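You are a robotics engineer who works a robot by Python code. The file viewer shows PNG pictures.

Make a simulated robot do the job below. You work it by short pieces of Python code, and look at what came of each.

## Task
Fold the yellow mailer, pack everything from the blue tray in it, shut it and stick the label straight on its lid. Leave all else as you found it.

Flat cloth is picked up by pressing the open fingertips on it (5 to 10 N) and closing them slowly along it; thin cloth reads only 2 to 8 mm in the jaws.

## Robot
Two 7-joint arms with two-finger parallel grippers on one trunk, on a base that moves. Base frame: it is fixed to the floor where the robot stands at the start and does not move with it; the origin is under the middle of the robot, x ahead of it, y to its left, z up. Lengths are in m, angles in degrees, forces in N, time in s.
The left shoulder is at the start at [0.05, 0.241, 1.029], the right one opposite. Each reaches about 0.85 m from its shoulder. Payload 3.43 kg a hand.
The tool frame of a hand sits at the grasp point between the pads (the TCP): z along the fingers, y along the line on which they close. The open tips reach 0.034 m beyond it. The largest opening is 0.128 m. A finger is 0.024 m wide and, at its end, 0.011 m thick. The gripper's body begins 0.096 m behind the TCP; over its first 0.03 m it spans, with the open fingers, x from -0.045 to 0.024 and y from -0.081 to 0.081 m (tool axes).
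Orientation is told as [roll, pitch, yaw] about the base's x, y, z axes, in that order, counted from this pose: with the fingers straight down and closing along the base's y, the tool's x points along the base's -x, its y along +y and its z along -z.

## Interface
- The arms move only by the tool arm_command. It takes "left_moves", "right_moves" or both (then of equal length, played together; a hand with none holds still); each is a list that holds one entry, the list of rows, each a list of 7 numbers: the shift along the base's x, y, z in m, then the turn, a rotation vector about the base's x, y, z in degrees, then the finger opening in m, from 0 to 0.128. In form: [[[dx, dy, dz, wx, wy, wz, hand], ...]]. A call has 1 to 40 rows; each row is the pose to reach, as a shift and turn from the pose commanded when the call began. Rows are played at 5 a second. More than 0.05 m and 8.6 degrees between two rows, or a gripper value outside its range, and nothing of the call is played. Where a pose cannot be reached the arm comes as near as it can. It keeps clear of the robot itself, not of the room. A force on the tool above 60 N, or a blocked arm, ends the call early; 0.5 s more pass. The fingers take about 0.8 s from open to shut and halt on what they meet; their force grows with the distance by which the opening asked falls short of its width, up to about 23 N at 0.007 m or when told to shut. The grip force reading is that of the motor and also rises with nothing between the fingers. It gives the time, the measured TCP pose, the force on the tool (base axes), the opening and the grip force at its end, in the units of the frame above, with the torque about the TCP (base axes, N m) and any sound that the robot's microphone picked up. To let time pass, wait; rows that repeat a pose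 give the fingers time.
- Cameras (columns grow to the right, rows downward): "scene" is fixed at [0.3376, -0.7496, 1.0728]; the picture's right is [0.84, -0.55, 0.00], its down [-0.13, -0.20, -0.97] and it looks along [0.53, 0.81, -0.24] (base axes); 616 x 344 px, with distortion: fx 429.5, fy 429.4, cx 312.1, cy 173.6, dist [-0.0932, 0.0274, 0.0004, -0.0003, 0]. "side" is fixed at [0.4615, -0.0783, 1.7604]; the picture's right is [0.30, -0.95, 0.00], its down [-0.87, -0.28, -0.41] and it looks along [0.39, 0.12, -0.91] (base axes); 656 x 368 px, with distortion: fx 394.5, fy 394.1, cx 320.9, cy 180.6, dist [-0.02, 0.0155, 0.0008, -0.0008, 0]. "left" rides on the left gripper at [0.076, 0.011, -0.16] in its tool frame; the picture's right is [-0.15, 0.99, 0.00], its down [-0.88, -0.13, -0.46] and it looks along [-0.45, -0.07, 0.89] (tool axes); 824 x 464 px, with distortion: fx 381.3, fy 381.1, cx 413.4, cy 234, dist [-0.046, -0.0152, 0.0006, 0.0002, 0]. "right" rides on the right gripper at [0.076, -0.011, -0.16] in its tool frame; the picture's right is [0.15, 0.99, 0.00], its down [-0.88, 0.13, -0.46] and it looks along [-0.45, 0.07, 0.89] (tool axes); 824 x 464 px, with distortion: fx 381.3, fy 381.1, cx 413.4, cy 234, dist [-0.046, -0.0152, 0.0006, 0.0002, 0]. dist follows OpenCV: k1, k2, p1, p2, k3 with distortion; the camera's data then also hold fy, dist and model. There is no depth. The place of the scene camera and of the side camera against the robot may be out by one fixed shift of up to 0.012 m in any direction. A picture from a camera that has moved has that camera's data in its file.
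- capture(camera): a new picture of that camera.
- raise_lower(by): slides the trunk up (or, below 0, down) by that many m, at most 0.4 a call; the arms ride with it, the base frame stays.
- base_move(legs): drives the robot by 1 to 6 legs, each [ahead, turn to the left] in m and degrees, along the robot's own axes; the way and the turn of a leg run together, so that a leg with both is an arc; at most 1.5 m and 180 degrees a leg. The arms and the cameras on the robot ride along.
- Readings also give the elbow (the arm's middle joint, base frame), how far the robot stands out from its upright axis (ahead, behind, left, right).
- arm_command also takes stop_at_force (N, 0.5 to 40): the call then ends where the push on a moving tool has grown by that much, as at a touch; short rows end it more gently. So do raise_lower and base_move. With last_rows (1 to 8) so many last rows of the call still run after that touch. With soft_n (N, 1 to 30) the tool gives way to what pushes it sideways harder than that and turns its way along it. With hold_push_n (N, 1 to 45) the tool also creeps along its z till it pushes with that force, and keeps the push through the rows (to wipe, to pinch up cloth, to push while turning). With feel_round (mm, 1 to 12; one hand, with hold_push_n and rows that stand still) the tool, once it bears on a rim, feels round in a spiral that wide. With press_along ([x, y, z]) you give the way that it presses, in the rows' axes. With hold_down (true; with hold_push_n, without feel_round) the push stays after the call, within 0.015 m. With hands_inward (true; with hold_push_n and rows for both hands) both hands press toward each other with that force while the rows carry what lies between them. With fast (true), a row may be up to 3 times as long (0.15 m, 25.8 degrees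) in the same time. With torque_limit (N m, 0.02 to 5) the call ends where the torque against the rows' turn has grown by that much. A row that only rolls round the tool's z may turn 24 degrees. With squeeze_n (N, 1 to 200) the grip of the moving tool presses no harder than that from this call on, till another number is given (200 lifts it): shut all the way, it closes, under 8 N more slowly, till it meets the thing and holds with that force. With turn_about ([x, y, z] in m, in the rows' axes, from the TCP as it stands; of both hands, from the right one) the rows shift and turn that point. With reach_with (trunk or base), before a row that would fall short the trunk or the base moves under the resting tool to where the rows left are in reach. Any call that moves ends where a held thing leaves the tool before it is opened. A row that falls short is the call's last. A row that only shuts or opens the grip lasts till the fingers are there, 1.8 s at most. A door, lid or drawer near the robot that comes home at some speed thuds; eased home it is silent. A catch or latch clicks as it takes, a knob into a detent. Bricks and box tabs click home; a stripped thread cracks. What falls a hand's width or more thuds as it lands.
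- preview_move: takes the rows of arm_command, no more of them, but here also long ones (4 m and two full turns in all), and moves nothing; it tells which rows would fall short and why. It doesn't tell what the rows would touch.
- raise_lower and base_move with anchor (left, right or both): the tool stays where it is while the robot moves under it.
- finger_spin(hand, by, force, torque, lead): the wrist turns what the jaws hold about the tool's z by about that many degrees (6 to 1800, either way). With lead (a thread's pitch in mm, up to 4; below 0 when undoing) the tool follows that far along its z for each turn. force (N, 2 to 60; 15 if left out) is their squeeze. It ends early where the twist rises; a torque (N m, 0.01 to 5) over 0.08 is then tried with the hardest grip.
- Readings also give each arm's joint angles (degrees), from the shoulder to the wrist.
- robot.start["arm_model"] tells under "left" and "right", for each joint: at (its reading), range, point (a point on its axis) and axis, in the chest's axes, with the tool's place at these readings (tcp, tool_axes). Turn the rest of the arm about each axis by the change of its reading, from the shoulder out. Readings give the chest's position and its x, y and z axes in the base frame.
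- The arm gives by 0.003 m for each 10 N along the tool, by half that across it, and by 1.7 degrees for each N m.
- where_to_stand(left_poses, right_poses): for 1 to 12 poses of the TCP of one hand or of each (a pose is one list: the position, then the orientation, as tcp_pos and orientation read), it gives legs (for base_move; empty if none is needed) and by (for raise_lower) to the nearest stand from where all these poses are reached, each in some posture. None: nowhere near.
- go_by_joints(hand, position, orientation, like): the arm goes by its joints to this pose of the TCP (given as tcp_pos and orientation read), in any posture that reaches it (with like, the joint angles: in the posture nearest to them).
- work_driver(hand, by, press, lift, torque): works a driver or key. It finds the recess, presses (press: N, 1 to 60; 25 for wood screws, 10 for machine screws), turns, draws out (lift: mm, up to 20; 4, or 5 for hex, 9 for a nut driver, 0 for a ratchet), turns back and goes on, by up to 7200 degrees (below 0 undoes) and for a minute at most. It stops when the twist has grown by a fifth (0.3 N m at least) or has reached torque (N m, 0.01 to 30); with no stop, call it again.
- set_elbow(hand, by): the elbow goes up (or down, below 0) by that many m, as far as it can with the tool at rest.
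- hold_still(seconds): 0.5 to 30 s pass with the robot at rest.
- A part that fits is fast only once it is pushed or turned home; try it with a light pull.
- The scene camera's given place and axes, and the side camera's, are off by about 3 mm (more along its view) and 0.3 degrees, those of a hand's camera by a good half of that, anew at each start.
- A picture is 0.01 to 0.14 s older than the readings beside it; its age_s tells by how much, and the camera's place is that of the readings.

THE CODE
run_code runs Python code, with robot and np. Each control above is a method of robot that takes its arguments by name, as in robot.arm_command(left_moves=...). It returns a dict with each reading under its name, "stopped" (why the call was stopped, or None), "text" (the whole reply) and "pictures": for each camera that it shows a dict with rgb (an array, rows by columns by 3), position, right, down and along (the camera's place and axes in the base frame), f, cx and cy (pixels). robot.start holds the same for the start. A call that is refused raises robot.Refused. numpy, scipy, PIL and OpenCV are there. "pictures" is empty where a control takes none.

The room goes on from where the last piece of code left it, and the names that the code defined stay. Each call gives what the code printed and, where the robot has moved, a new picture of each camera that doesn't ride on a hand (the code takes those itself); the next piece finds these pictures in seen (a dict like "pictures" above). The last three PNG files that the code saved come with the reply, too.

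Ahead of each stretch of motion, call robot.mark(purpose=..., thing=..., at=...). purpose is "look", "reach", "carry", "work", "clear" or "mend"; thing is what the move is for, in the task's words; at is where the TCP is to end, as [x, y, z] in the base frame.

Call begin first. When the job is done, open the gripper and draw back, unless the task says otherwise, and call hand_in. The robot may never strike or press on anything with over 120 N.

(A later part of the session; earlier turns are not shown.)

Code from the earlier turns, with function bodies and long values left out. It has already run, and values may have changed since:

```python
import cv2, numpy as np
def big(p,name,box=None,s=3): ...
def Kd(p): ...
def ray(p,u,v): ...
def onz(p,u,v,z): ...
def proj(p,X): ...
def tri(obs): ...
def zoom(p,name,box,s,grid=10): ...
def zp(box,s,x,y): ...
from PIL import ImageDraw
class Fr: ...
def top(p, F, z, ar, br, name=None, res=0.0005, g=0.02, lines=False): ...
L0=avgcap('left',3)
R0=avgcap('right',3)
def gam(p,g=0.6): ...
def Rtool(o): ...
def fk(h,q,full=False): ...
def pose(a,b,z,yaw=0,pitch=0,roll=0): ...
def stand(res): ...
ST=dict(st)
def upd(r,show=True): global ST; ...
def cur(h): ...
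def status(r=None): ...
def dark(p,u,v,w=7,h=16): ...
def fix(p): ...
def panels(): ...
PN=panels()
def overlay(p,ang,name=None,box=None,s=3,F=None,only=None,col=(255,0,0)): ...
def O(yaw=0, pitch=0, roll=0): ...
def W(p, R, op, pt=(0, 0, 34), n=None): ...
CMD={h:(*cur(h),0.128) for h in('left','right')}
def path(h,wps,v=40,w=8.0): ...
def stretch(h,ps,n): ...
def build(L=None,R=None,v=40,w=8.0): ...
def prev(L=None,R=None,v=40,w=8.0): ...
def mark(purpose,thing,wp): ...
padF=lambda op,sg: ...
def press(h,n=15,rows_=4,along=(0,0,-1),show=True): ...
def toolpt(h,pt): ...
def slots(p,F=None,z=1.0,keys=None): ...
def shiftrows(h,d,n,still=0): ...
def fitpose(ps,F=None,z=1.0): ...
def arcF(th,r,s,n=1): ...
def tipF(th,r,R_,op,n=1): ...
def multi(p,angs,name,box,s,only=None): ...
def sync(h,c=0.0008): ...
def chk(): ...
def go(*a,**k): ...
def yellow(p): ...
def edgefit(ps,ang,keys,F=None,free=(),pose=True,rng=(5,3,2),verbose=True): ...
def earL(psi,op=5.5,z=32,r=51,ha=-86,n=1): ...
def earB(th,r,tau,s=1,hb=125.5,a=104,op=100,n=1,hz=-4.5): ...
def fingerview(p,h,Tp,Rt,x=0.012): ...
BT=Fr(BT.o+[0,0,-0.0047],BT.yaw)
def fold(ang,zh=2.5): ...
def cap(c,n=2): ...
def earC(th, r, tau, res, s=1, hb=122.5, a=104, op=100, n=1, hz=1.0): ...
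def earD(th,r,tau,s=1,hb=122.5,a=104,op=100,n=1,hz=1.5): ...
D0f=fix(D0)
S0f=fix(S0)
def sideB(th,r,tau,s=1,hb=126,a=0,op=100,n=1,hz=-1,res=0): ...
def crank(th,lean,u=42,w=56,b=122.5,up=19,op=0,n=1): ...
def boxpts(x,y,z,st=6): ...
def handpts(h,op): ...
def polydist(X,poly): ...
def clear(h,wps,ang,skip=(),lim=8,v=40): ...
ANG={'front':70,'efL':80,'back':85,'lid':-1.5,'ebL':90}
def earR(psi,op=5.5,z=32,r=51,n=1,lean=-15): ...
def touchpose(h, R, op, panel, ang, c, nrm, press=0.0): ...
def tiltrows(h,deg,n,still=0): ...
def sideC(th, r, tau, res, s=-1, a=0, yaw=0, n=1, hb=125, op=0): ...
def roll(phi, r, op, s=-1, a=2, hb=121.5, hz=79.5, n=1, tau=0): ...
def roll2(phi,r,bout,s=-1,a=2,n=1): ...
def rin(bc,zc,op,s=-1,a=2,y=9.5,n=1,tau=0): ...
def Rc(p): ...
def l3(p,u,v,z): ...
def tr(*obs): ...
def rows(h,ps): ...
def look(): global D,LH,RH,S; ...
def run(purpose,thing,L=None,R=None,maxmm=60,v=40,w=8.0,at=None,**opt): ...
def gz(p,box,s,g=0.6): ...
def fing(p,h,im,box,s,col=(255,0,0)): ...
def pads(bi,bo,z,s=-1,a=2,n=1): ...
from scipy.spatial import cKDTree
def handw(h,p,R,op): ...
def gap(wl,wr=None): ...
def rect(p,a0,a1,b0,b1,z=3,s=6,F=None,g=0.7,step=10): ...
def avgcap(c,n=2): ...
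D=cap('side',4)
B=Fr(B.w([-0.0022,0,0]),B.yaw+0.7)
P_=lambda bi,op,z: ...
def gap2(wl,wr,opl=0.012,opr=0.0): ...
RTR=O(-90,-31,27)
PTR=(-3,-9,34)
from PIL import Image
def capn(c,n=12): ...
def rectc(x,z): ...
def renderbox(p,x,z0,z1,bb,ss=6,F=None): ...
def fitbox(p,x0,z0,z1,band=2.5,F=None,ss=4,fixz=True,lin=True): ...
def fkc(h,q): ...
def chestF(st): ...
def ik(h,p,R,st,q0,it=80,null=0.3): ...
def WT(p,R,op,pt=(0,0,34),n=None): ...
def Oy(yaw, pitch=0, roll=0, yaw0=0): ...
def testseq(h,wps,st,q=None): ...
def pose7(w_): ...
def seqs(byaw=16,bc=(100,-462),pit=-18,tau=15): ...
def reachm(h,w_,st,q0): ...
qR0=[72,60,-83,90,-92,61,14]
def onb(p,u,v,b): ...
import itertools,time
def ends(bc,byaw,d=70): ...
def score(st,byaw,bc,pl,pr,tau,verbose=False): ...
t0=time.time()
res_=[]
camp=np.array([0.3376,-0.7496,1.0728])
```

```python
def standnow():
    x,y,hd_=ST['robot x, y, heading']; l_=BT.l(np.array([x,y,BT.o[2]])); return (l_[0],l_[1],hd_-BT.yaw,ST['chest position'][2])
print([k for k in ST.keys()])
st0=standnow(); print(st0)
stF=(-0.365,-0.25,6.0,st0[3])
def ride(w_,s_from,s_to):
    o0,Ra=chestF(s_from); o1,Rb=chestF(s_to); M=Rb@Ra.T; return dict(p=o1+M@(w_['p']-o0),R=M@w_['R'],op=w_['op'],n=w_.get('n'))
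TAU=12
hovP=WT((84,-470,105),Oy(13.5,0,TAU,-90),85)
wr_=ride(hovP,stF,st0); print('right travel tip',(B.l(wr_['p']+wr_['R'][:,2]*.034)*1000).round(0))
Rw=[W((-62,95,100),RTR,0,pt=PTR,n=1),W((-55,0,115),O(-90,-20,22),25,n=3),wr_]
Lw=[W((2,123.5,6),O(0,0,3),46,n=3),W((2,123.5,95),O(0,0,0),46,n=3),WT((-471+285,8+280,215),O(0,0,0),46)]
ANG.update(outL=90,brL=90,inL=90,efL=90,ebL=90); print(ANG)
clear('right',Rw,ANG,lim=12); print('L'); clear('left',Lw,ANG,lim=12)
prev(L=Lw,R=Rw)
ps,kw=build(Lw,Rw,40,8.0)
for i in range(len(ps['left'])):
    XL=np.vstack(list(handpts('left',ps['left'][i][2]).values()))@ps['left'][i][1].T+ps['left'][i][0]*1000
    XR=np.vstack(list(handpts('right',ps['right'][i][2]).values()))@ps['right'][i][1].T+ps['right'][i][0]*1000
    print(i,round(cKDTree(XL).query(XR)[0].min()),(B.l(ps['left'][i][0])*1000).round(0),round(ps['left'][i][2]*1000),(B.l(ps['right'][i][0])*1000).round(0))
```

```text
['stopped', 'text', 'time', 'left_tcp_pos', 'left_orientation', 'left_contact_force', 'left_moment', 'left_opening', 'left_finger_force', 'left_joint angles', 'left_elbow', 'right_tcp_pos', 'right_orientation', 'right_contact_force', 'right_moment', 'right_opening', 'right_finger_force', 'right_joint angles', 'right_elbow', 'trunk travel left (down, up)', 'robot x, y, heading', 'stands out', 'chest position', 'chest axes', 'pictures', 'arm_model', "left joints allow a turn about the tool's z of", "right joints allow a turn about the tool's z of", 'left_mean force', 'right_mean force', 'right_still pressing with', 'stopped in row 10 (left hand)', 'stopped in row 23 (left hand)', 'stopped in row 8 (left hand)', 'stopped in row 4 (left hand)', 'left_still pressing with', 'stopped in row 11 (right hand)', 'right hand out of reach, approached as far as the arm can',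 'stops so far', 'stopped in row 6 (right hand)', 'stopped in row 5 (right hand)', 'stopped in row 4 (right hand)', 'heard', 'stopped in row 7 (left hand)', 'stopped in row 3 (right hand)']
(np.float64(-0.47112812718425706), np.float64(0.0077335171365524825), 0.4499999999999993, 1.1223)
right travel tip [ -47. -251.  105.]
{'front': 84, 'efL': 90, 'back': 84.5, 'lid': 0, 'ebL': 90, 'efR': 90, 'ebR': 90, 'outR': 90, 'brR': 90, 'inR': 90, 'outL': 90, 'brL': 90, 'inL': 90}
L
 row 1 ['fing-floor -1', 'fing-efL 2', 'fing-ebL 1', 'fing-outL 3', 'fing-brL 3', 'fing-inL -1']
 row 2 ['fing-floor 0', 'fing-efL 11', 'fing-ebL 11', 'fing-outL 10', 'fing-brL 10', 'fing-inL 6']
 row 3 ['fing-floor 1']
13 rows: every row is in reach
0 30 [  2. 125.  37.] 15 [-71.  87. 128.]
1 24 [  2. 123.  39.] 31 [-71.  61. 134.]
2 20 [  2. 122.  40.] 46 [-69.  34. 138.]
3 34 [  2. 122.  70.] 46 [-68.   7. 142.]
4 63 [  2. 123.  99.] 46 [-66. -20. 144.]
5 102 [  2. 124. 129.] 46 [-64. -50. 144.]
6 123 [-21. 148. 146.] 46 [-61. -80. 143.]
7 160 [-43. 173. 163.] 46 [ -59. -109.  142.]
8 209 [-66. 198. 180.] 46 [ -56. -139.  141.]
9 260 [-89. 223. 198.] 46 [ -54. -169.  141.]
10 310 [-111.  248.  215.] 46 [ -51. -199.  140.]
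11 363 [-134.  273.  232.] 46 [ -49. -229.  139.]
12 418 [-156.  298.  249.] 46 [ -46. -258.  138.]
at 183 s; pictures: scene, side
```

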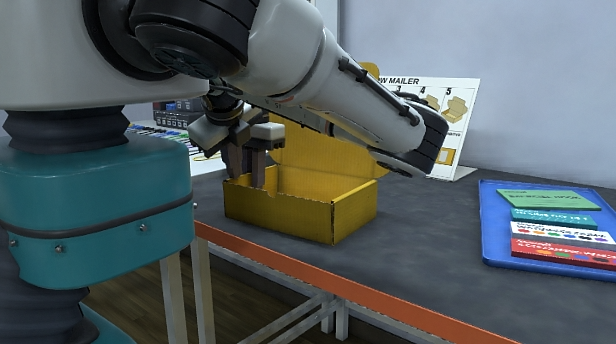

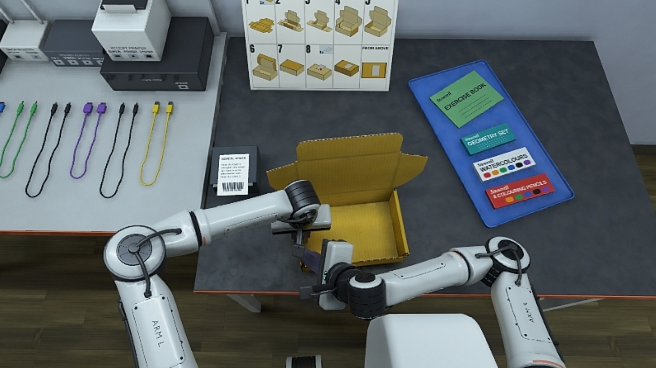

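```python
Rw=[W((-62,95,100),RTR,0,pt=PTR,n=1),W((-60,-10,115),O(-90,-27,22),25,n=4),wr_]
r=run('clear','yellow mailer (walls locked)',L=Lw,R=Rw,maxmm=420,at='left',squeeze_n=200)
look()
gz(D,(250,120,440,290),7).save('a.png')
```

```text
13 rows
t 186.6 stopped: None
  > left joints allow a turn about the tool's z of: [60.0, -290.0]
  > right joints allow a turn about the tool's z of: [220.0, -120.0]
  > stops so far: 1, the hardest at 68 N
  left tcp [-157.7  298.2  252.6] tip [-157.7  297.7  218.6] rpy [-0.9  0.  -3.5] F [ 0.2 -0.8  0. ] M [-0.   -0.01 -0.01] op 0.0461 0.0 q [122.1, 72.4, -90.4, 133.1, -61.1, 104.0, -115.9]
  right tcp [ -45.8 -260.8  138.6] tip [ -46.4 -254.   105.3] rpy [  0.   11.6 -85.3] F [-0.8 -0.1  0.5] M [ 0.01 -0.01  0.  ] op 0.0848 0.0 q [68.2, 61.2, -57.7, 107.7, -86.5, 98.4, -52.9]
  resync left [-1.2 -0.2  3.6] 0.93
  resync right [ 0.6 -2.5  0.3] 0.4
at 187 s; pictures: scene, side, h.png, a.png
```

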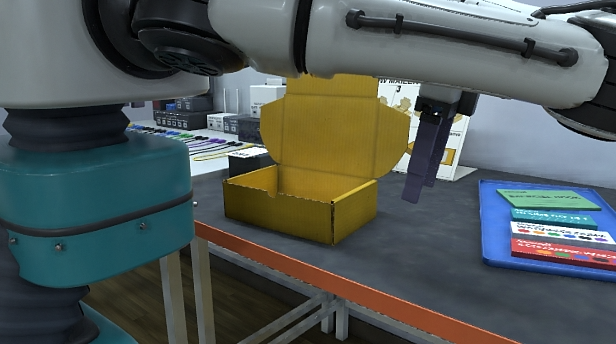

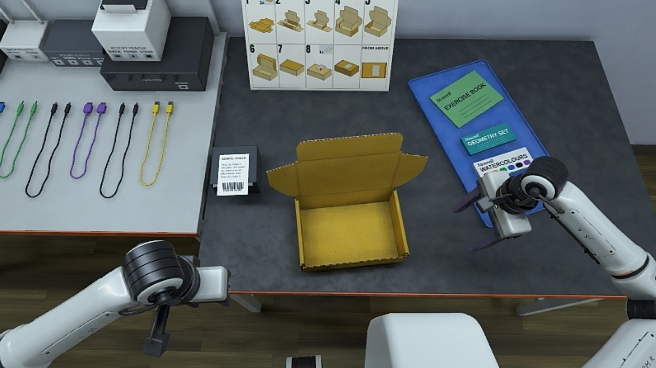

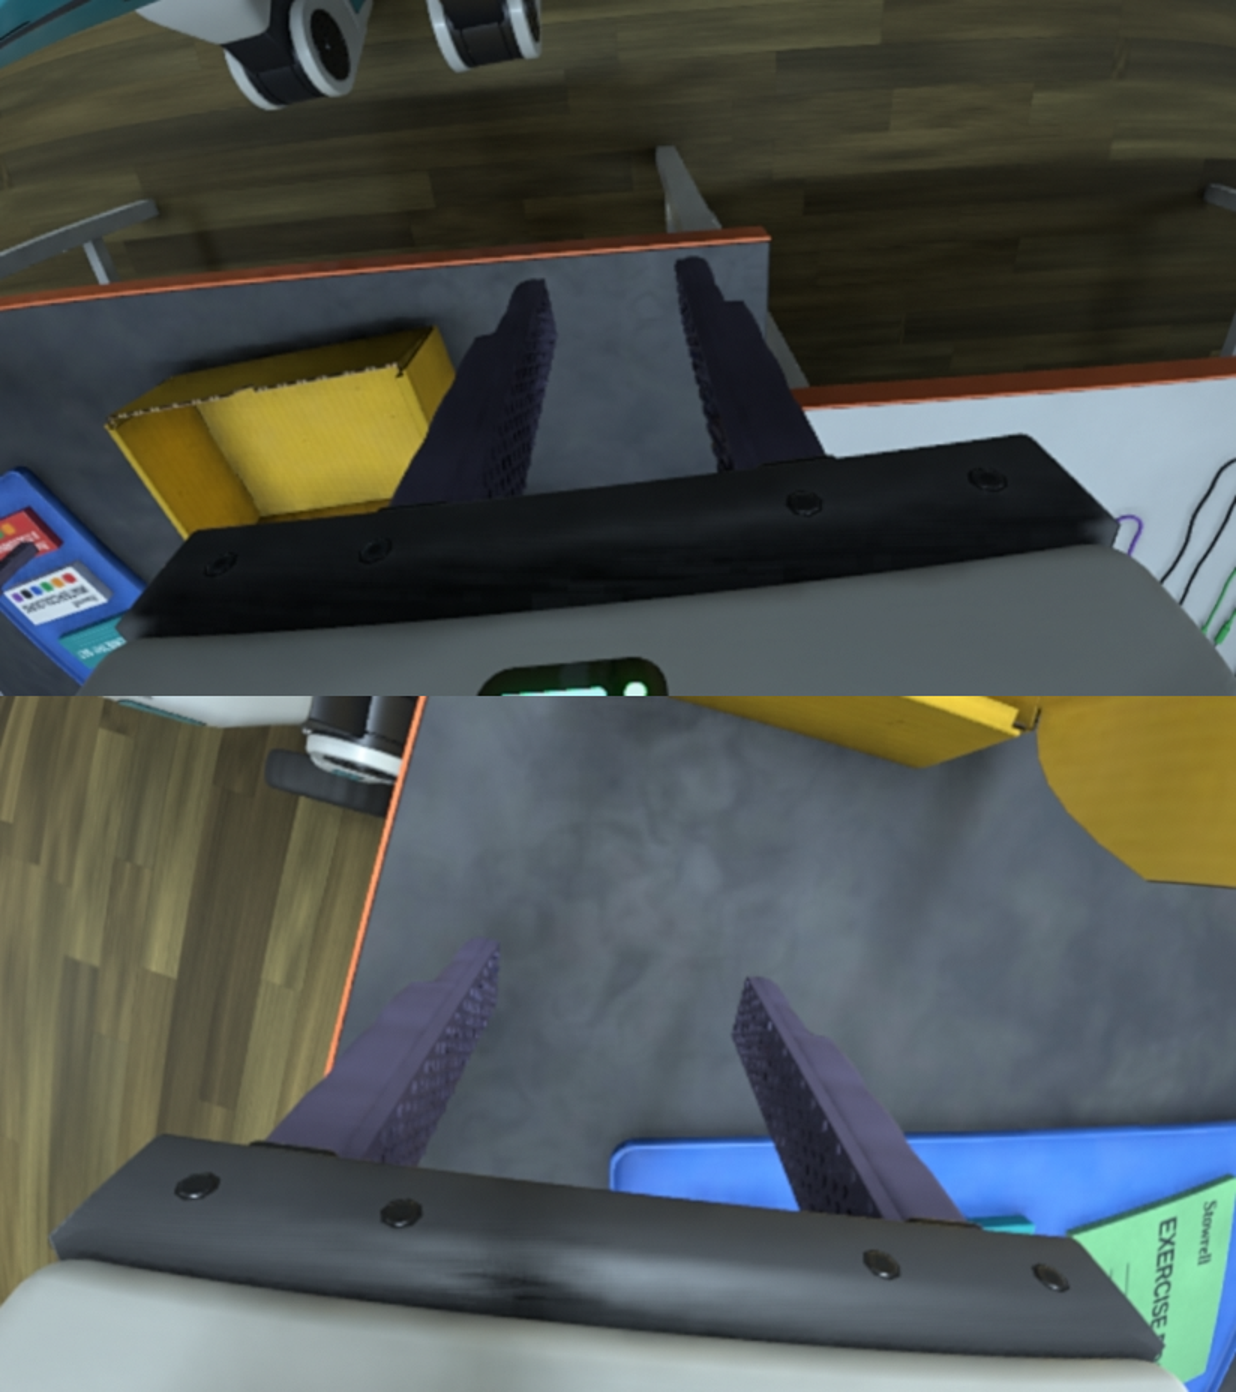

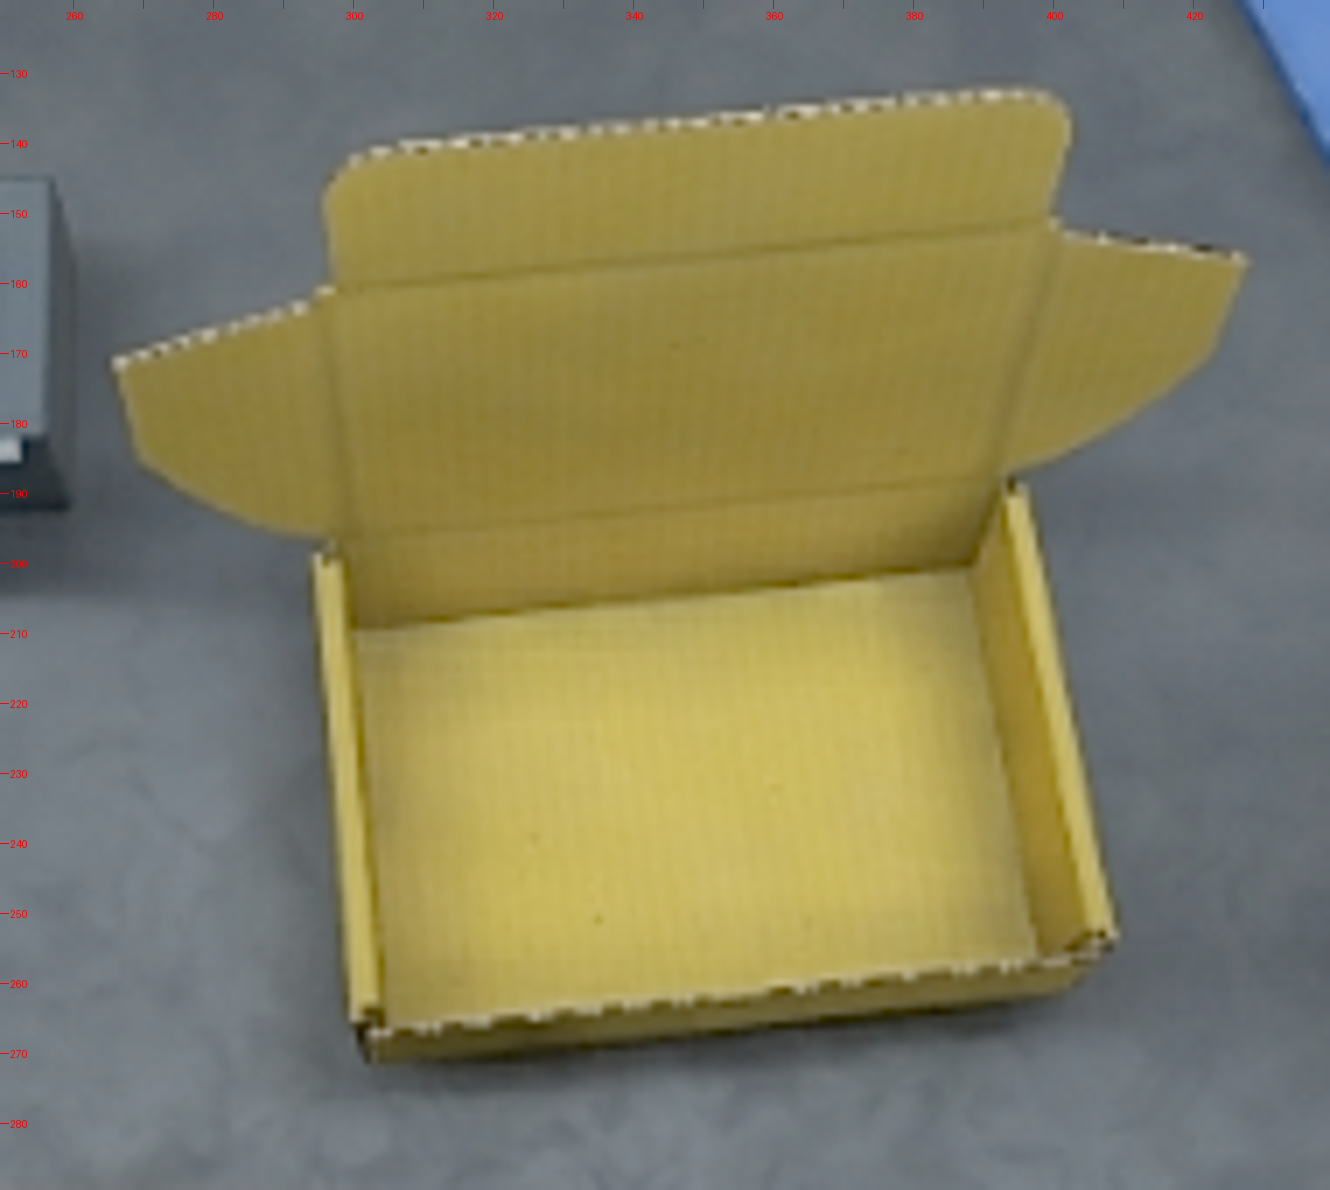

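```python
Dbox,Sbox,Lbox,Rbox=cap('side',6),cap('scene',6),cap('left',4),cap('right',4)
print(ST['left_elbow'],ST['right_elbow'],BT.l(np.array(ST['left_elbow']))*1000,BT.l(np.array(ST['right_elbow']))*1000,ST['stands out'],ST['chest position'])
def armpts(h,st=None,q=None):
    st=st or standnow(); q=ST[h+'_joint angles'] if q is None else q
    x,Rx,P,A=fkc(h,q); o,Rk=chestF(st); S_,E_,W_=P[1],P[3],P[5]
    seg=lambda a,b,r,n=10:[(a+(b-a)*t,r) for t in np.linspace(0,1,n)]
    L_=seg(S_,E_,0.058)+seg(E_,W_,0.052)+[(S_,0.085),(E_,0.068)]
    X=np.array([o+Rk@p for p,r in L_])*1000; r=np.array([r for p,r in L_])*1000
    return X,r,o+Rk@x,Rk@Rx
def boxgap(X,r,ang=None):
    Xb=B.l(X/1000)*1000; polys=fold(ang or ANG,1.5)[0]
    d={k:(polydist(Xb,poly)-r).min() for k,poly in polys.items()}; k=min(d,key=d.get); return k,round(d[k])
def drive(st,legs,n=12):
    a,b,hd_,z=st; out=[]
    for d,t in legs:
        for i in range(n):
            m=np.radians(hd_+t/n/2); a+=d/n*np.cos(m); b+=d/n*np.sin(m); hd_+=t/n; out.append((a,b,hd_,z))
    return out
for legs in([[0,-68],[0.279,0],[0,73.5]],[[0,-78],[0.2216,0],[0.078,83.5]]):
    sts=drive(standnow(),legs); worst=[]
    for s_ in sts:
        for h in('left','right'):
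            X,r,p,R=armpts(h,s_); Hn=np.vstack(list(handpts(h,ST[h+'_opening']).values()))@R.T+p*1000
            worst+= [(boxgap(X,r)[1],h,'arm',boxgap(X,r)[0],np.round(s_,2).tolist()),(boxgap(Hn,0)[1],h,'hand',boxgap(Hn,0)[0],np.round(s_,2).tolist())]
    print(np.round(sts[-1],3)); 
    for key in(('left','arm'),('left','hand'),('right','arm'),('right','hand')): print('  ',min(w_ for w_ in worst if w_[1:3]==key))
```

```text
[0.273, 0.3358, 1.1836] [0.6988, -0.6086, 1.0744] [-330.44666843  540.13408735  401.8       ] [-261.44544368 -493.51760978  292.6       ] [0.498, 0.28, 0.591, 0.576] [0.3262, -0.2101, 1.1237]
[-0.365 -0.25   5.95   1.124]
   (26, 'left', 'arm', 'tuck', [-0.36, -0.25, -55.3, 1.12])
   (41, 'left', 'hand', 'duR', [-0.36, -0.25, -36.92, 1.12])
   (241, 'right', 'arm', 'duR', [-0.47, 0.01, -5.22, 1.12])
   (153, 'right', 'hand', 'duR', [-0.47, 0.01, -5.22, 1.12])
[-0.366 -0.25   5.95   1.124]
   (28, 'left', 'arm', 'tuck', [-0.42, -0.23, -56.68, 1.12])
   (55, 'left', 'hand', 'tuck', [-0.4, -0.24, -28.84, 1.12])
   (247, 'right', 'arm', 'duR', [-0.47, 0.01, -6.05, 1.12])
   (161, 'right', 'hand', 'duR', [-0.47, 0.01, -6.05, 1.12])
at 187 s; pictures: none, as the robot has not moved
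```

```python
ANG.update(duL=0,duR=0,tuck=0)
Bn,an_=edgefit([Dbox],ANG,list(PN.keys()),B,free=('front','back'))
robot.mark(purpose='reach',thing='colouring pencils in the blue tray',at=[float(x) for x in hovP['p']])
r=upd(robot.base_move(legs=[[0,-68],[0.279,0],[0,73.5]]))
for h in('left','right'): CMD[h]=(*cur(h),CMD[h][2])
print(np.round(standnow(),4)); look()
```

```text
edgefit [-2.6  5.8 -0.5 78.6 83.9] n [343] med 0.26 | in BT [-15.8   4.5   0. ] 2.72
t 195.8 stopped: stopped in leg 2: the robot was blocked (the scanner: something stands in the base's way); the commanded pose is now the measured one
  > stops so far: 2, the hardest at 68 N
  > stopped in leg 2: the robot was blocked (the scanner: something stands in the base's way); the commanded pose is now the measured one
  left tcp [ -19.3 -366.5  252.6] tip [ -19.9 -366.7  218.6] rpy [ -0.9   0.  -70.5] F [-1.3 -0.4  0.7] M [ 0.01 -0.01  0.  ] op 0.0461 0.1 q [122.1, 72.5, -90.4, 133.1, -61.1, 104.1, -116.0]
  right tcp [-489.6 -684.1  137.8] tip [-483.4 -681.   104.5] rpy [ 1.000e-01  1.180e+01 -1.526e+02] F [-0.4  0.4  0.7] M [ 0.02 -0.01  0.04] op 0.0848 0.1 q [68.2, 61.2, -57.6, 107.7, -86.5, 98.4, -52.9]
[ -0.3761  -0.2135 -67.15     1.125 ]
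at 196 s; pictures: scene, side, h.png
```

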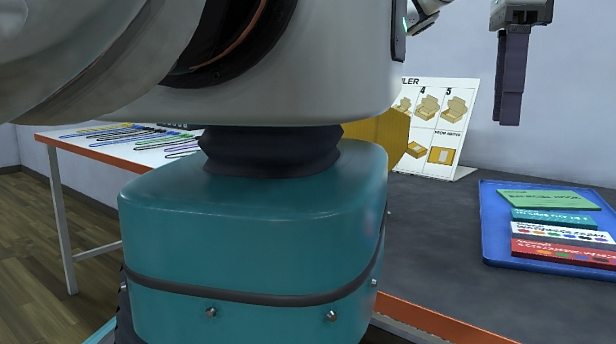

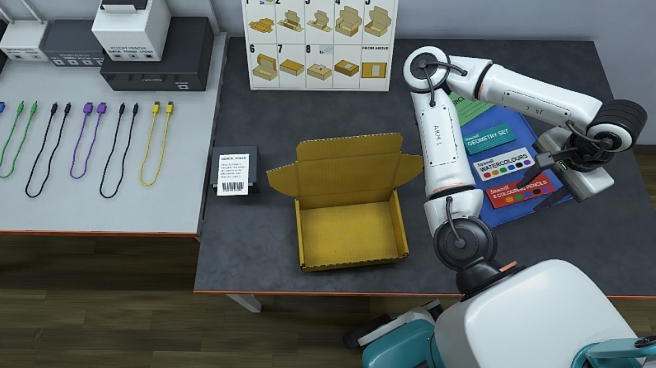

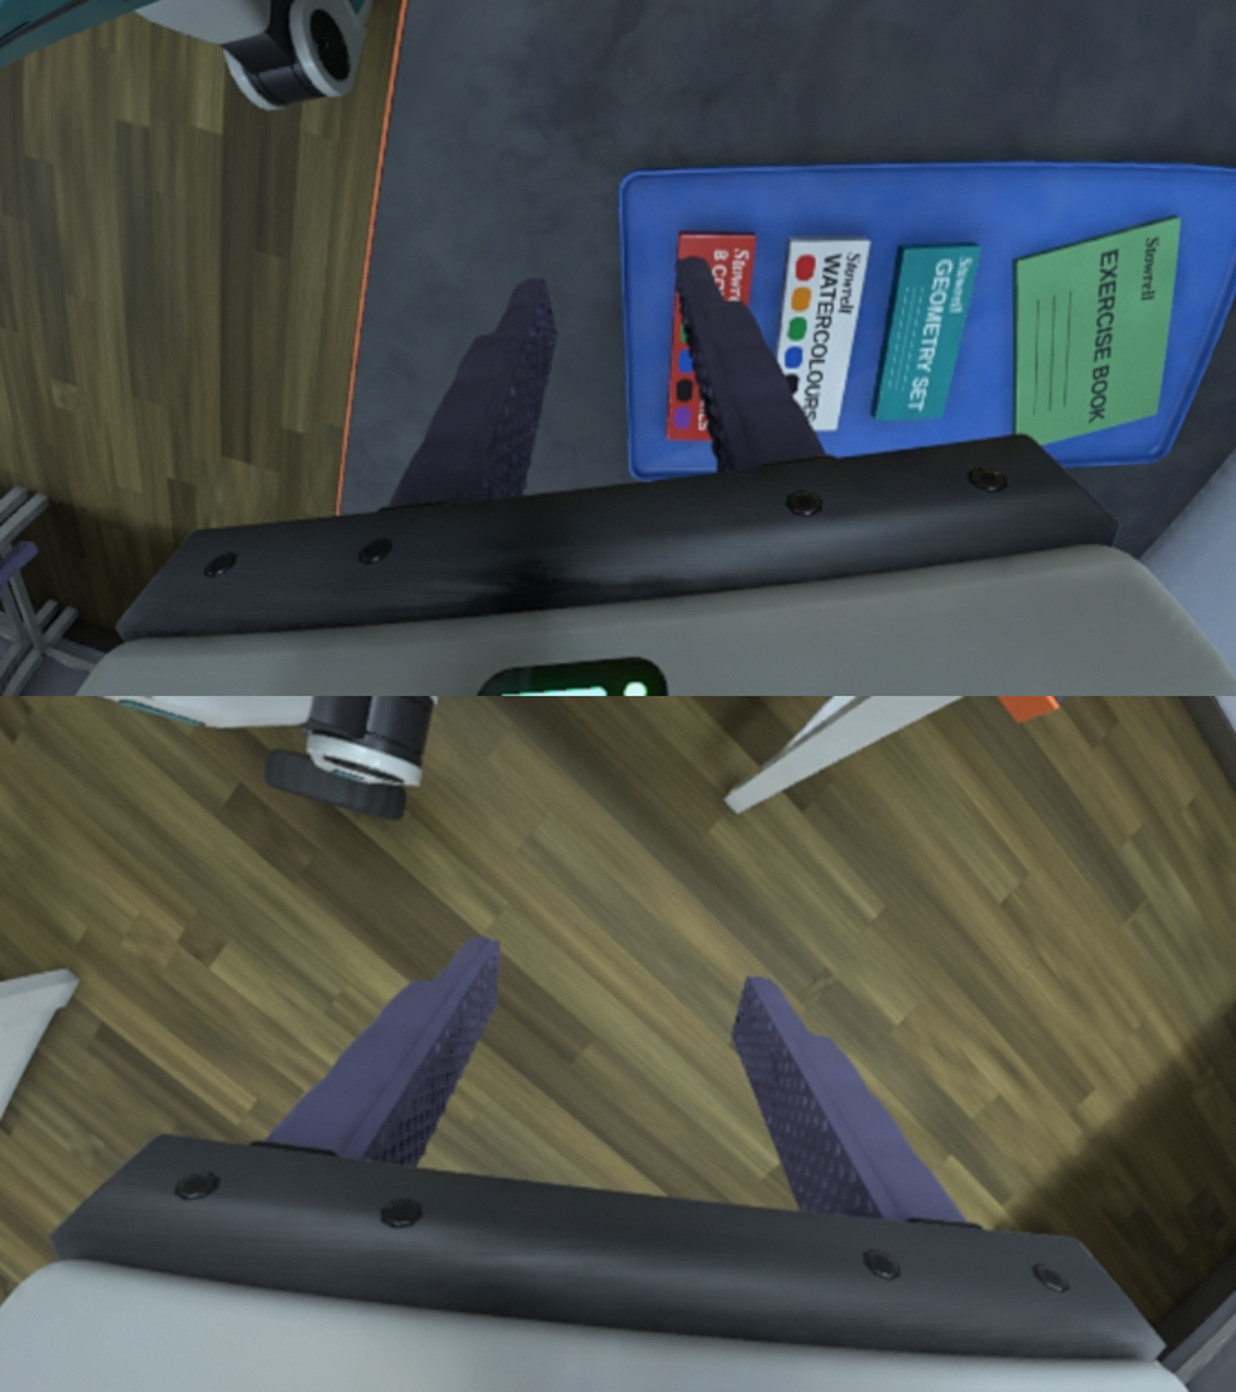

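```python
print(r['text'])
Ltray=cap('left',6); Rflo=cap('right',3); Dx=cap('side',4); Sx=cap('scene',4)
def onzw(p,u,v,z):
    o,d=ray(p,u,v); return o+d*(z-o[2])/d[2]
def relst(X,st=None):
    o,Rk=chestF(st or standnow()); return (Rk.T@(X-np.array([o[0],o[1],0]))*1000).round(0)
X=onzw(Rflo,490,73,0); print('leg foot',(BT.l(X)*1000).round(0),relst(X))
X=onzw(Rflo,50,190,0); print('other foot',(BT.l(X)*1000).round(0),relst(X))
for uv_,z_ in(((268,70),0.1),((180,55),0.1),((280,50),0.2)): X=onzw(Rflo,*uv_,z_); print('wheel',relst(X))
gz(Dx,(320,240,656,368),4).save('a.png'); gz(Sx,(80,100,480,344),3).save('b.png')
```

```text
time: 195.8
left_tcp_pos: [0.8893, -0.4037, 1.0344]
left_orientation: [-0.9, 0.0, -46.8]
left_contact_force: [-1.0, -0.9, 0.7]
left_moment: [0.01, -0.01, 0.0]
left_opening: 0.0461
left_finger_force: 0.1
left_joint angles: [122.1, 72.5, -90.4, 133.1, -61.1, 104.1, -116.0]
left_elbow: [0.98, -0.1276, 1.1837]
right_tcp_pos: [0.5864, -0.8836, 0.9196]
right_orientation: [0.1, 11.8, -128.9]
right_contact_force: [-0.5, 0.2, 0.7]
right_moment: [0.02, 0.0, 0.04]
right_opening: 0.0848
right_finger_force: 0.1
right_joint angles: [68.2, 61.2, -57.6, 107.7, -86.5, 98.4, -52.9]
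right_elbow: [0.2666, -0.8808, 1.0715]
trunk travel left (down, up): [-0.296, 0.105]
robot x, y, heading: [0.4935, -0.3863, -46.7]
stands out: [0.498, 0.28, 0.591, 0.576]
chest position: [0.4916, -0.3856, 1.125]
chest axes: [[0.6874, -0.7263, 0.0], [0.7263, 0.6874, 0.0], [0.0, 0.0, 1.0]]
stops so far: 2, the hardest at 68 N
stopped in leg 2: the robot was blocked (the scanner: something stands in the base's way); the commanded pose is now the measured one
leg foot [-165. -776. -782.] [600. -24.   0.]
other foot [-1213.    38.  -782.] [-556. -673.    0.]
wheel [  61. -186.  100.]
wheel [-155. -207.  100.]
wheel [ 113. -144.  200.]
at 196 s; pictures: a.png, b.png
```

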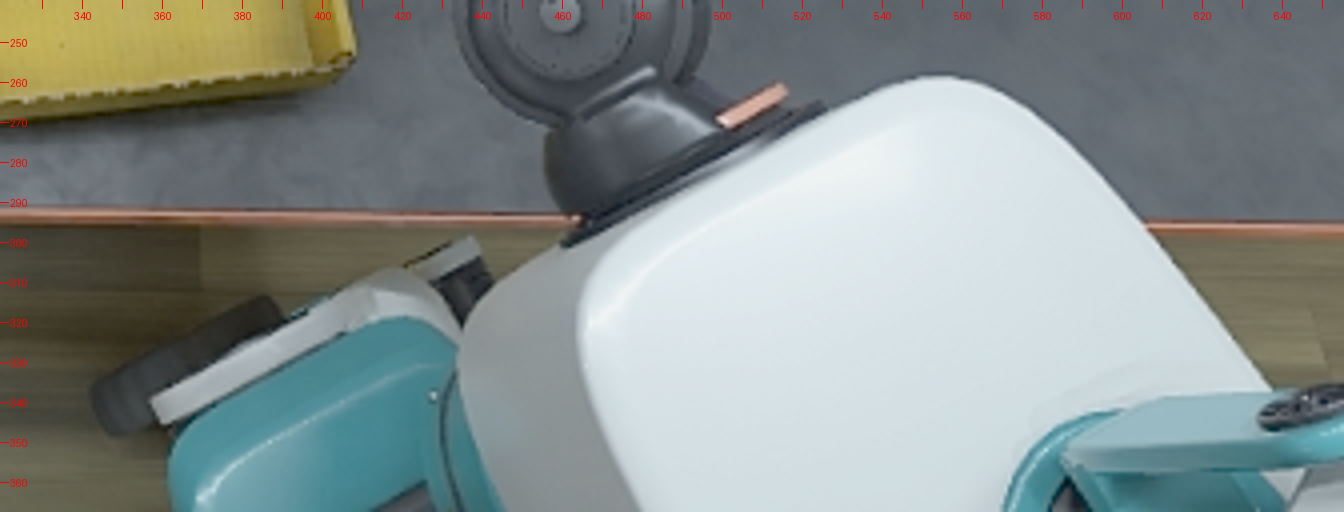

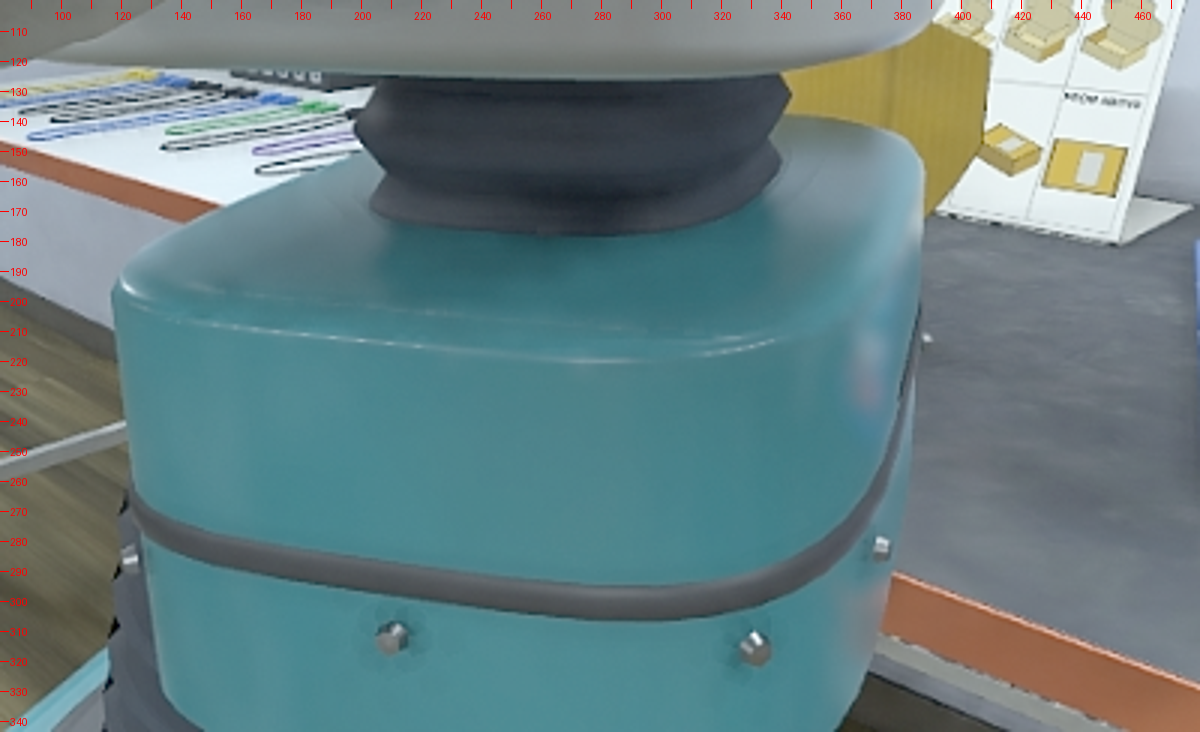

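```python
s1=(-0.4712,0.0076,0.45,1.1223); s2=standnow()
def tri_rel(obs):
    A=np.zeros((3,3));b=np.zeros(3); rs=[]
    for p,st,(u,v) in obs:
        o,d=ray(p,u,v); oc,Rk=chestF(st); o=Rk.T@(o-oc); d=Rk.T@d; M=np.eye(3)-np.outer(d,d); A+=M; b+=M@o; rs.append((o,M))
    X=np.linalg.solve(A,b); return (X*1000).round(0),[round(np.linalg.norm(M@(X-o))*1000,1) for o,M in rs]
b1=[(13,242),(58,248),(142,227),(195,205)]; b2=[(123,286),(210,312),(331,316),(373,282),(389,213)]
for i,a_ in enumerate(b1):
    for j,b_ in enumerate(b2):
        X,e=tri_rel([(Sx,s1,a_),(Sx,s2,b_)])
        if max(e)<4: print(i,j,X,e)
for z_ in(0.1,0.2,0.3):
    print(z_,[ (relst(onzw(Dx,*uv_,z_))[:2].tolist(),(BT.l(onzw(Dx,*uv_,z_))*1000).round(0)[:2].tolist()) for uv_ in((438,299),(386,314),(343,338),(424,322))])
def relz(p,st,uv_,zrel):
    return relst(onzw(p,*uv_,st[3]+zrel),st)[:2].tolist()
for zr in(-0.2,-0.23): print(zr,[relz(Sx,s2,uv_,zr) for uv_ in b2])
```

```text
1 0 [ -42. -128. -199.] [np.float64(2.5), np.float64(2.5)]
2 1 [  34. -141. -200.] [np.float64(2.7), np.float64(2.7)]
3 1 [  61. -190. -171.] [np.float64(1.3), np.float64(1.3)]
3 2 [ 112. -127. -200.] [np.float64(2.3), np.float64(2.3)]
0.1 [([282.0, 177.0], [-103.0, -405.0]), ([62.0, 219.0], [-150.0, -185.0]), ([-135.0, 214.0], [-232.0, -6.0]), ([183.0, 126.0], [-189.0, -334.0])]
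0.2 [([250.0, 178.0], [-115.0, -375.0]), ([43.0, 217.0], [-160.0, -169.0]), ([-142.0, 212.0], [-236.0, -0.0]), ([158.0, 130.0], [-196.0, -308.0])]
0.3 [([219.0, 178.0], [-127.0, -346.0]), ([25.0, 215.0], [-169.0, -153.0]), ([-149.0, 210.0], [-240.0, 5.0]), ([132.0, 133.0], [-202.0, -283.0])]
-0.2 [[-40.0, -132.0], [37.0, -146.0], [113.0, -132.0], [134.0, -81.0], [136.0, 75.0]]
-0.23 [[-79.0, -86.0], [13.0, -103.0], [104.0, -85.0], [130.0, -25.0], [131.0, 162.0]]
at 196 s; pictures: none, as the robot has not moved
```

```python
B_old=B
B=Bn
for legs in([[-0.03,28],[0.018,42]],[[-0.025,24],[0.012,46]]):
    sts=drive(standnow(),legs); print(np.round(sts[-1],3))
    for s_ in sts[::3]+[sts[-1]]:
        dist=(-0.158+0.0585*s_[1]-s_[0])*np.cos(np.radians(3.3)); t=np.radians(s_[2]+3.3)
        print('   ',round(s_[2]),round(dist,3),round(0.135*np.cos(t)+0.14*abs(np.sin(t)),3),end=';')
    print()
for st in[(-0.378,-0.198,3,1.125),(-0.378,-0.198,0,1.125),(-0.378,-0.198,-3,1.125),(-0.378,-0.198,0,1.08),(-0.378,-0.198,-12,1.125)]:
    for byaw,bc in((16,(100,-462)),(0,(122,-456)),(-15,(134,-452))):
        print(st,byaw,[score(st,byaw,bc,pl,-15,12) for pl in(-8,-16)])
```

```text
[-0.377 -0.195  2.85   1.125]
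    -65 0.206 0.187;    -58 0.21 0.192;    -51 0.215 0.194;    -44 0.221 0.194;    -36 0.223 0.189;    -25 0.219 0.177;    -15 0.215 0.16;    -4 0.21 0.137;    3 0.207 0.149;
[-0.379 -0.197  2.85   1.125]
    -65 0.206 0.187;    -59 0.209 0.192;    -53 0.213 0.194;    -47 0.218 0.194;    -39 0.22 0.192;    -28 0.217 0.181;    -16 0.214 0.163;    -5 0.211 0.139;    3 0.209 0.149;
(-0.378, -0.198, 3, 1.125) 16 [[13, 30, 14, 43, 24, 0, 15], [13, 30, 14, 43, 24, -2, 8]]
(-0.378, -0.198, 3, 1.125) 0 [[13, 30, 14, 38, 24, 0, 15], [13, 30, 14, 38, 24, 3, 8]]
(-0.378, -0.198, 3, 1.125) -15 [[13, 30, 14, 33, 24, -62, 15], [13, 30, 14, 33, 24, 3, 8]]
(-0.378, -0.198, 0, 1.125) 16 [[10, 29, -13, 46, 21, 4, 13], [10, 29, -13, 46, 21, 3, 6]]
(-0.378, -0.198, 0, 1.125) 0 [[10, 29, -13, 41, 21, 5, 13], [10, 29, -13, 41, 21, 7, 6]]
(-0.378, -0.198, 0, 1.125) -15 [[10, 29, -13, 35, 21, 1, 13], [10, 29, -13, 35, 21, 8, 6]]
(-0.378, -0.198, -3, 1.125) 16 [[6, 15, -27, 49, 18, 9, 10], [6, 15, -27, 49, 18, 6, 3]]
(-0.378, -0.198, -3, 1.125) 0 [[6, 15, -27, 44, 18, 10, 10], [6, 15, -27, 44, 18, 11, 3]]
(-0.378, -0.198, -3, 1.125) -15 [[6, 15, -27, 38, 18, 7, 10], [6, 15, -27, 38, 18, 13, 3]]
(-0.378, -0.198, 0, 1.08) 16 [[9, 25, 10, 44, 21, 5, 12], [9, 25, 10, 44, 21, 4, 4]]
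(-0.378, -0.198, 0, 1.08) 0 [[9, 25, 10, 39, 21, 6, 12], [9, 25, 10, 39, 21, 8, 4]]
(-0.378, -0.198, 0, 1.08) -15 [[9, 25, 10, 34, 21, 2, 12], [9, 25, 10, 34, 21, 9, 4]]
(-0.378, -0.198, -12, 1.125) 16 [[-51, -28, -69, 47, 9, 21, 4], [-51, -28, -69, 47, 9, 17, -21]]
(-0.378, -0.198, -12, 1.125) 0 [[-51, -28, -69, 48, 9, 24, 4], [-51, -28, -69, 48, 9, 23, -21]]
(-0.378, -0.198, -12, 1.125) -15 [[-51, -28, -69, 47, 9, 23, 4], [-51, -28, -69, 47, 9, 26, -21]]
at 196 s; pictures: none, as the robot has not moved
```

```python
robot.mark(purpose='reach',thing='colouring pencils in the blue tray',at=[float(x) for x in hovP['p']])
r=upd(robot.base_move(legs=[[-0.03,28],[0.014,43.5]]))
for h in('left','right'): CMD[h]=(*cur(h),CMD[h][2])
print(np.round(standnow(),4)); look()
```

```text
t 199.8 stopped: None
  > stops so far: 2, the hardest at 68 N
  left tcp [-102.   108.8  252.8] tip [-101.9  108.2  218.8] rpy [-1.   0.   2.2] F [-0.5  0.3 -0.3] M [-0.   -0.01 -0.01] op 0.0461 0.0 q [121.9, 72.5, -90.3, 133.1, -61.2, 104.1, -115.9]
  right tcp [  65.7 -434.2  137.3] tip [  64.5 -427.4  104. ] rpy [  0.1  11.8 -79.6] F [ 0.6 -0.1 -0.4] M [-0.01  0.01  0.03] op 0.0848 0.0 q [68.2, 61.2, -57.6, 107.7, -86.5, 98.4, -52.9]
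[-0.3813 -0.1903  5.55    1.1237]
at 200 s; pictures: scene, side, h.png
```

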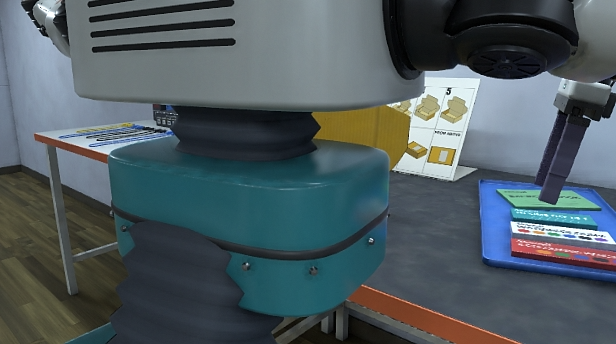

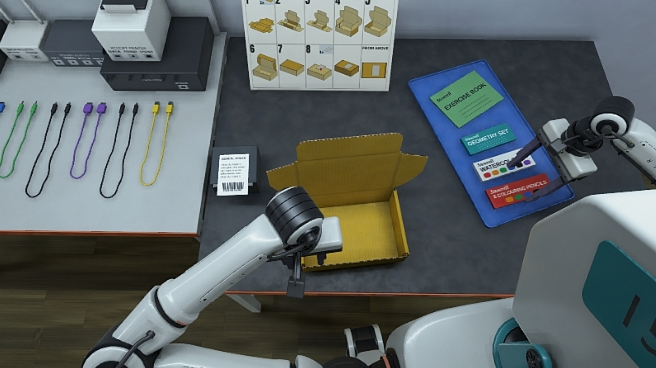

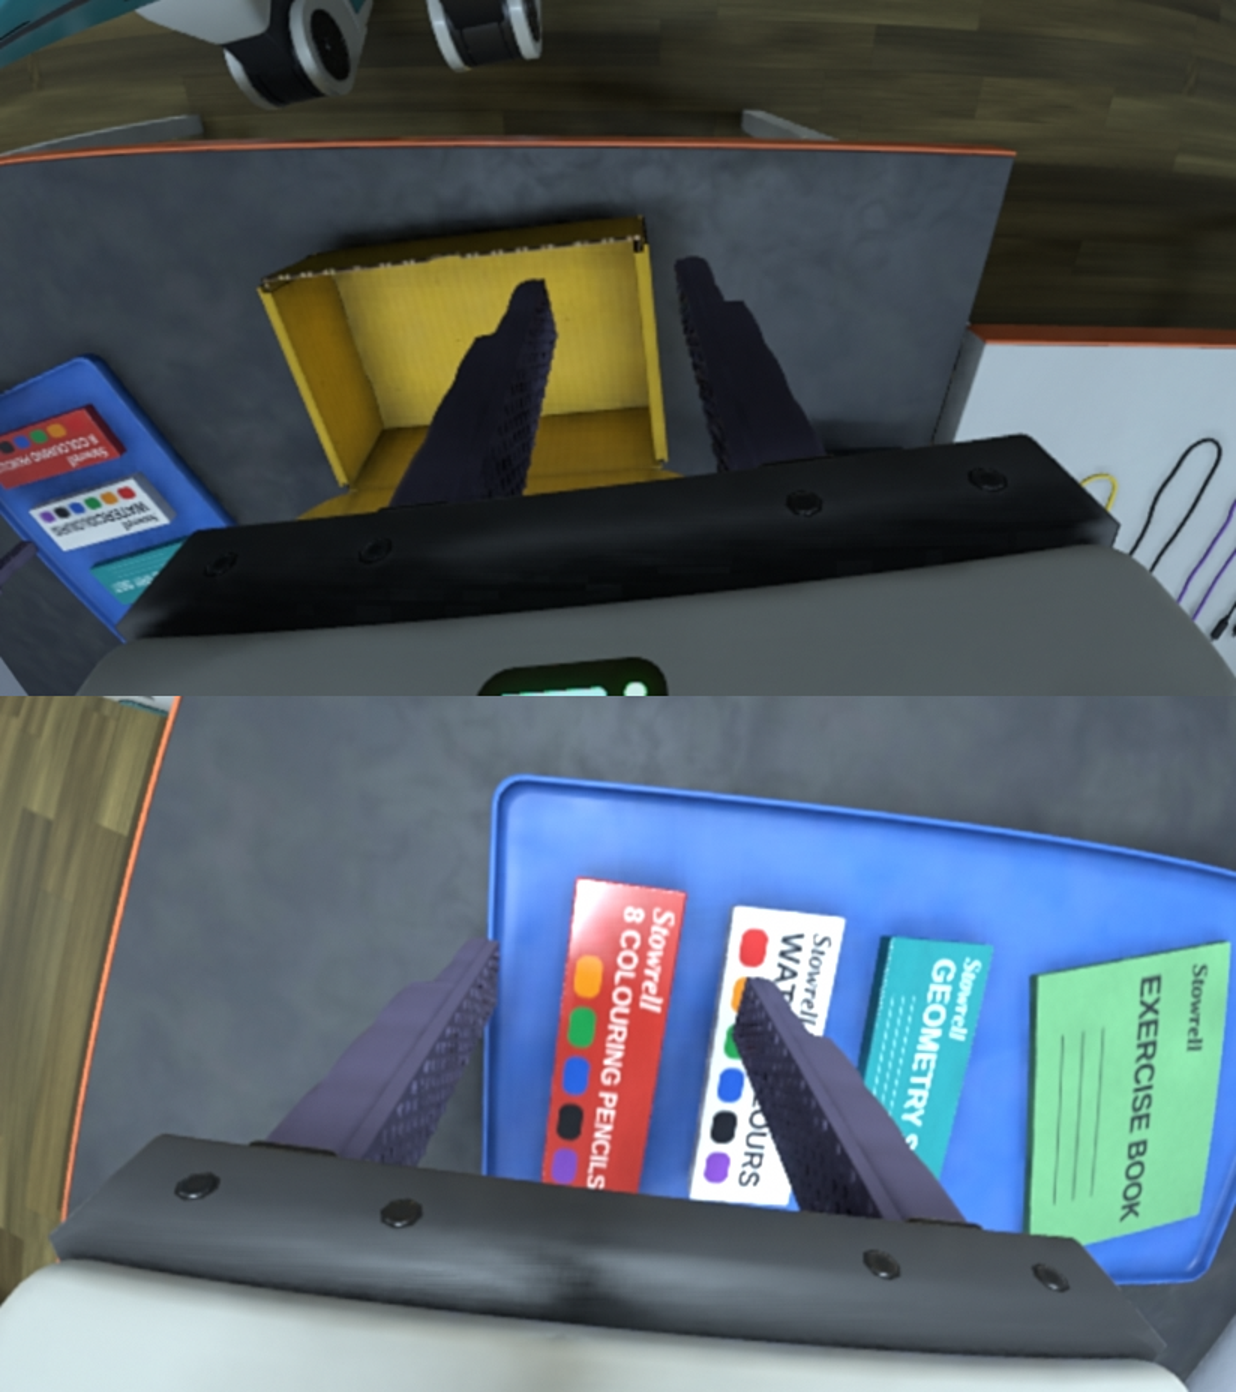

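```python
Rt1=cap('right',6); Lb1=cap('left',6)
IT={'book':([391.8,-388.6,31.7,185,130],3,9),'geo':([246,-419.8,17.7,149.5,57.5],3,15),'water':([164,-445.2,15.5,165,57.5],3,15),'pen':([83.7,-470.5,13.5,180.4,56.2],3,12)}
def ovit(p,box,s,IT_=None,F=None):
    F=F or BT; im=gz(p,box,s,g=1.0); d=ImageDraw.Draw(im)
    for k,(x,z0,z1) in (IT_ or IT).items():
        for z_,col in((z0,(0,0,0)),(z1,(255,255,0))):
            C=rectc(x,z_); pts=np.vstack([np.linspace(C[i],C[(i+1)%4],6) for i in range(4)]); uv=proj(p,F.w(pts/1000))
            d.line([((u-box[0]+.5)*s,(v-box[1]+.5)*s) for u,v in uv],fill=col,width=1)
    return im
ovit(Rt1,(320,40,824,400),3).save('a.png'); ovit(Ltray,(400,90,824,330),3).save('b.png')
overlay(Lb1,an_,'c.png',(150,110,500,370),4)
print(an_)
```

```text
{'front': np.float64(78.61586439881827), 'efL': 90, 'back': np.float64(83.92271566339276), 'lid': 0, 'ebL': 90, 'efR': 90, 'ebR': 90, 'outR': 90, 'brR': 90, 'inR': 90, 'outL': 90, 'brL': 90, 'inL': 90, 'duL': 0, 'duR': 0, 'tuck': 0}
at 200 s; pictures: a.png, b.png, c.png
```

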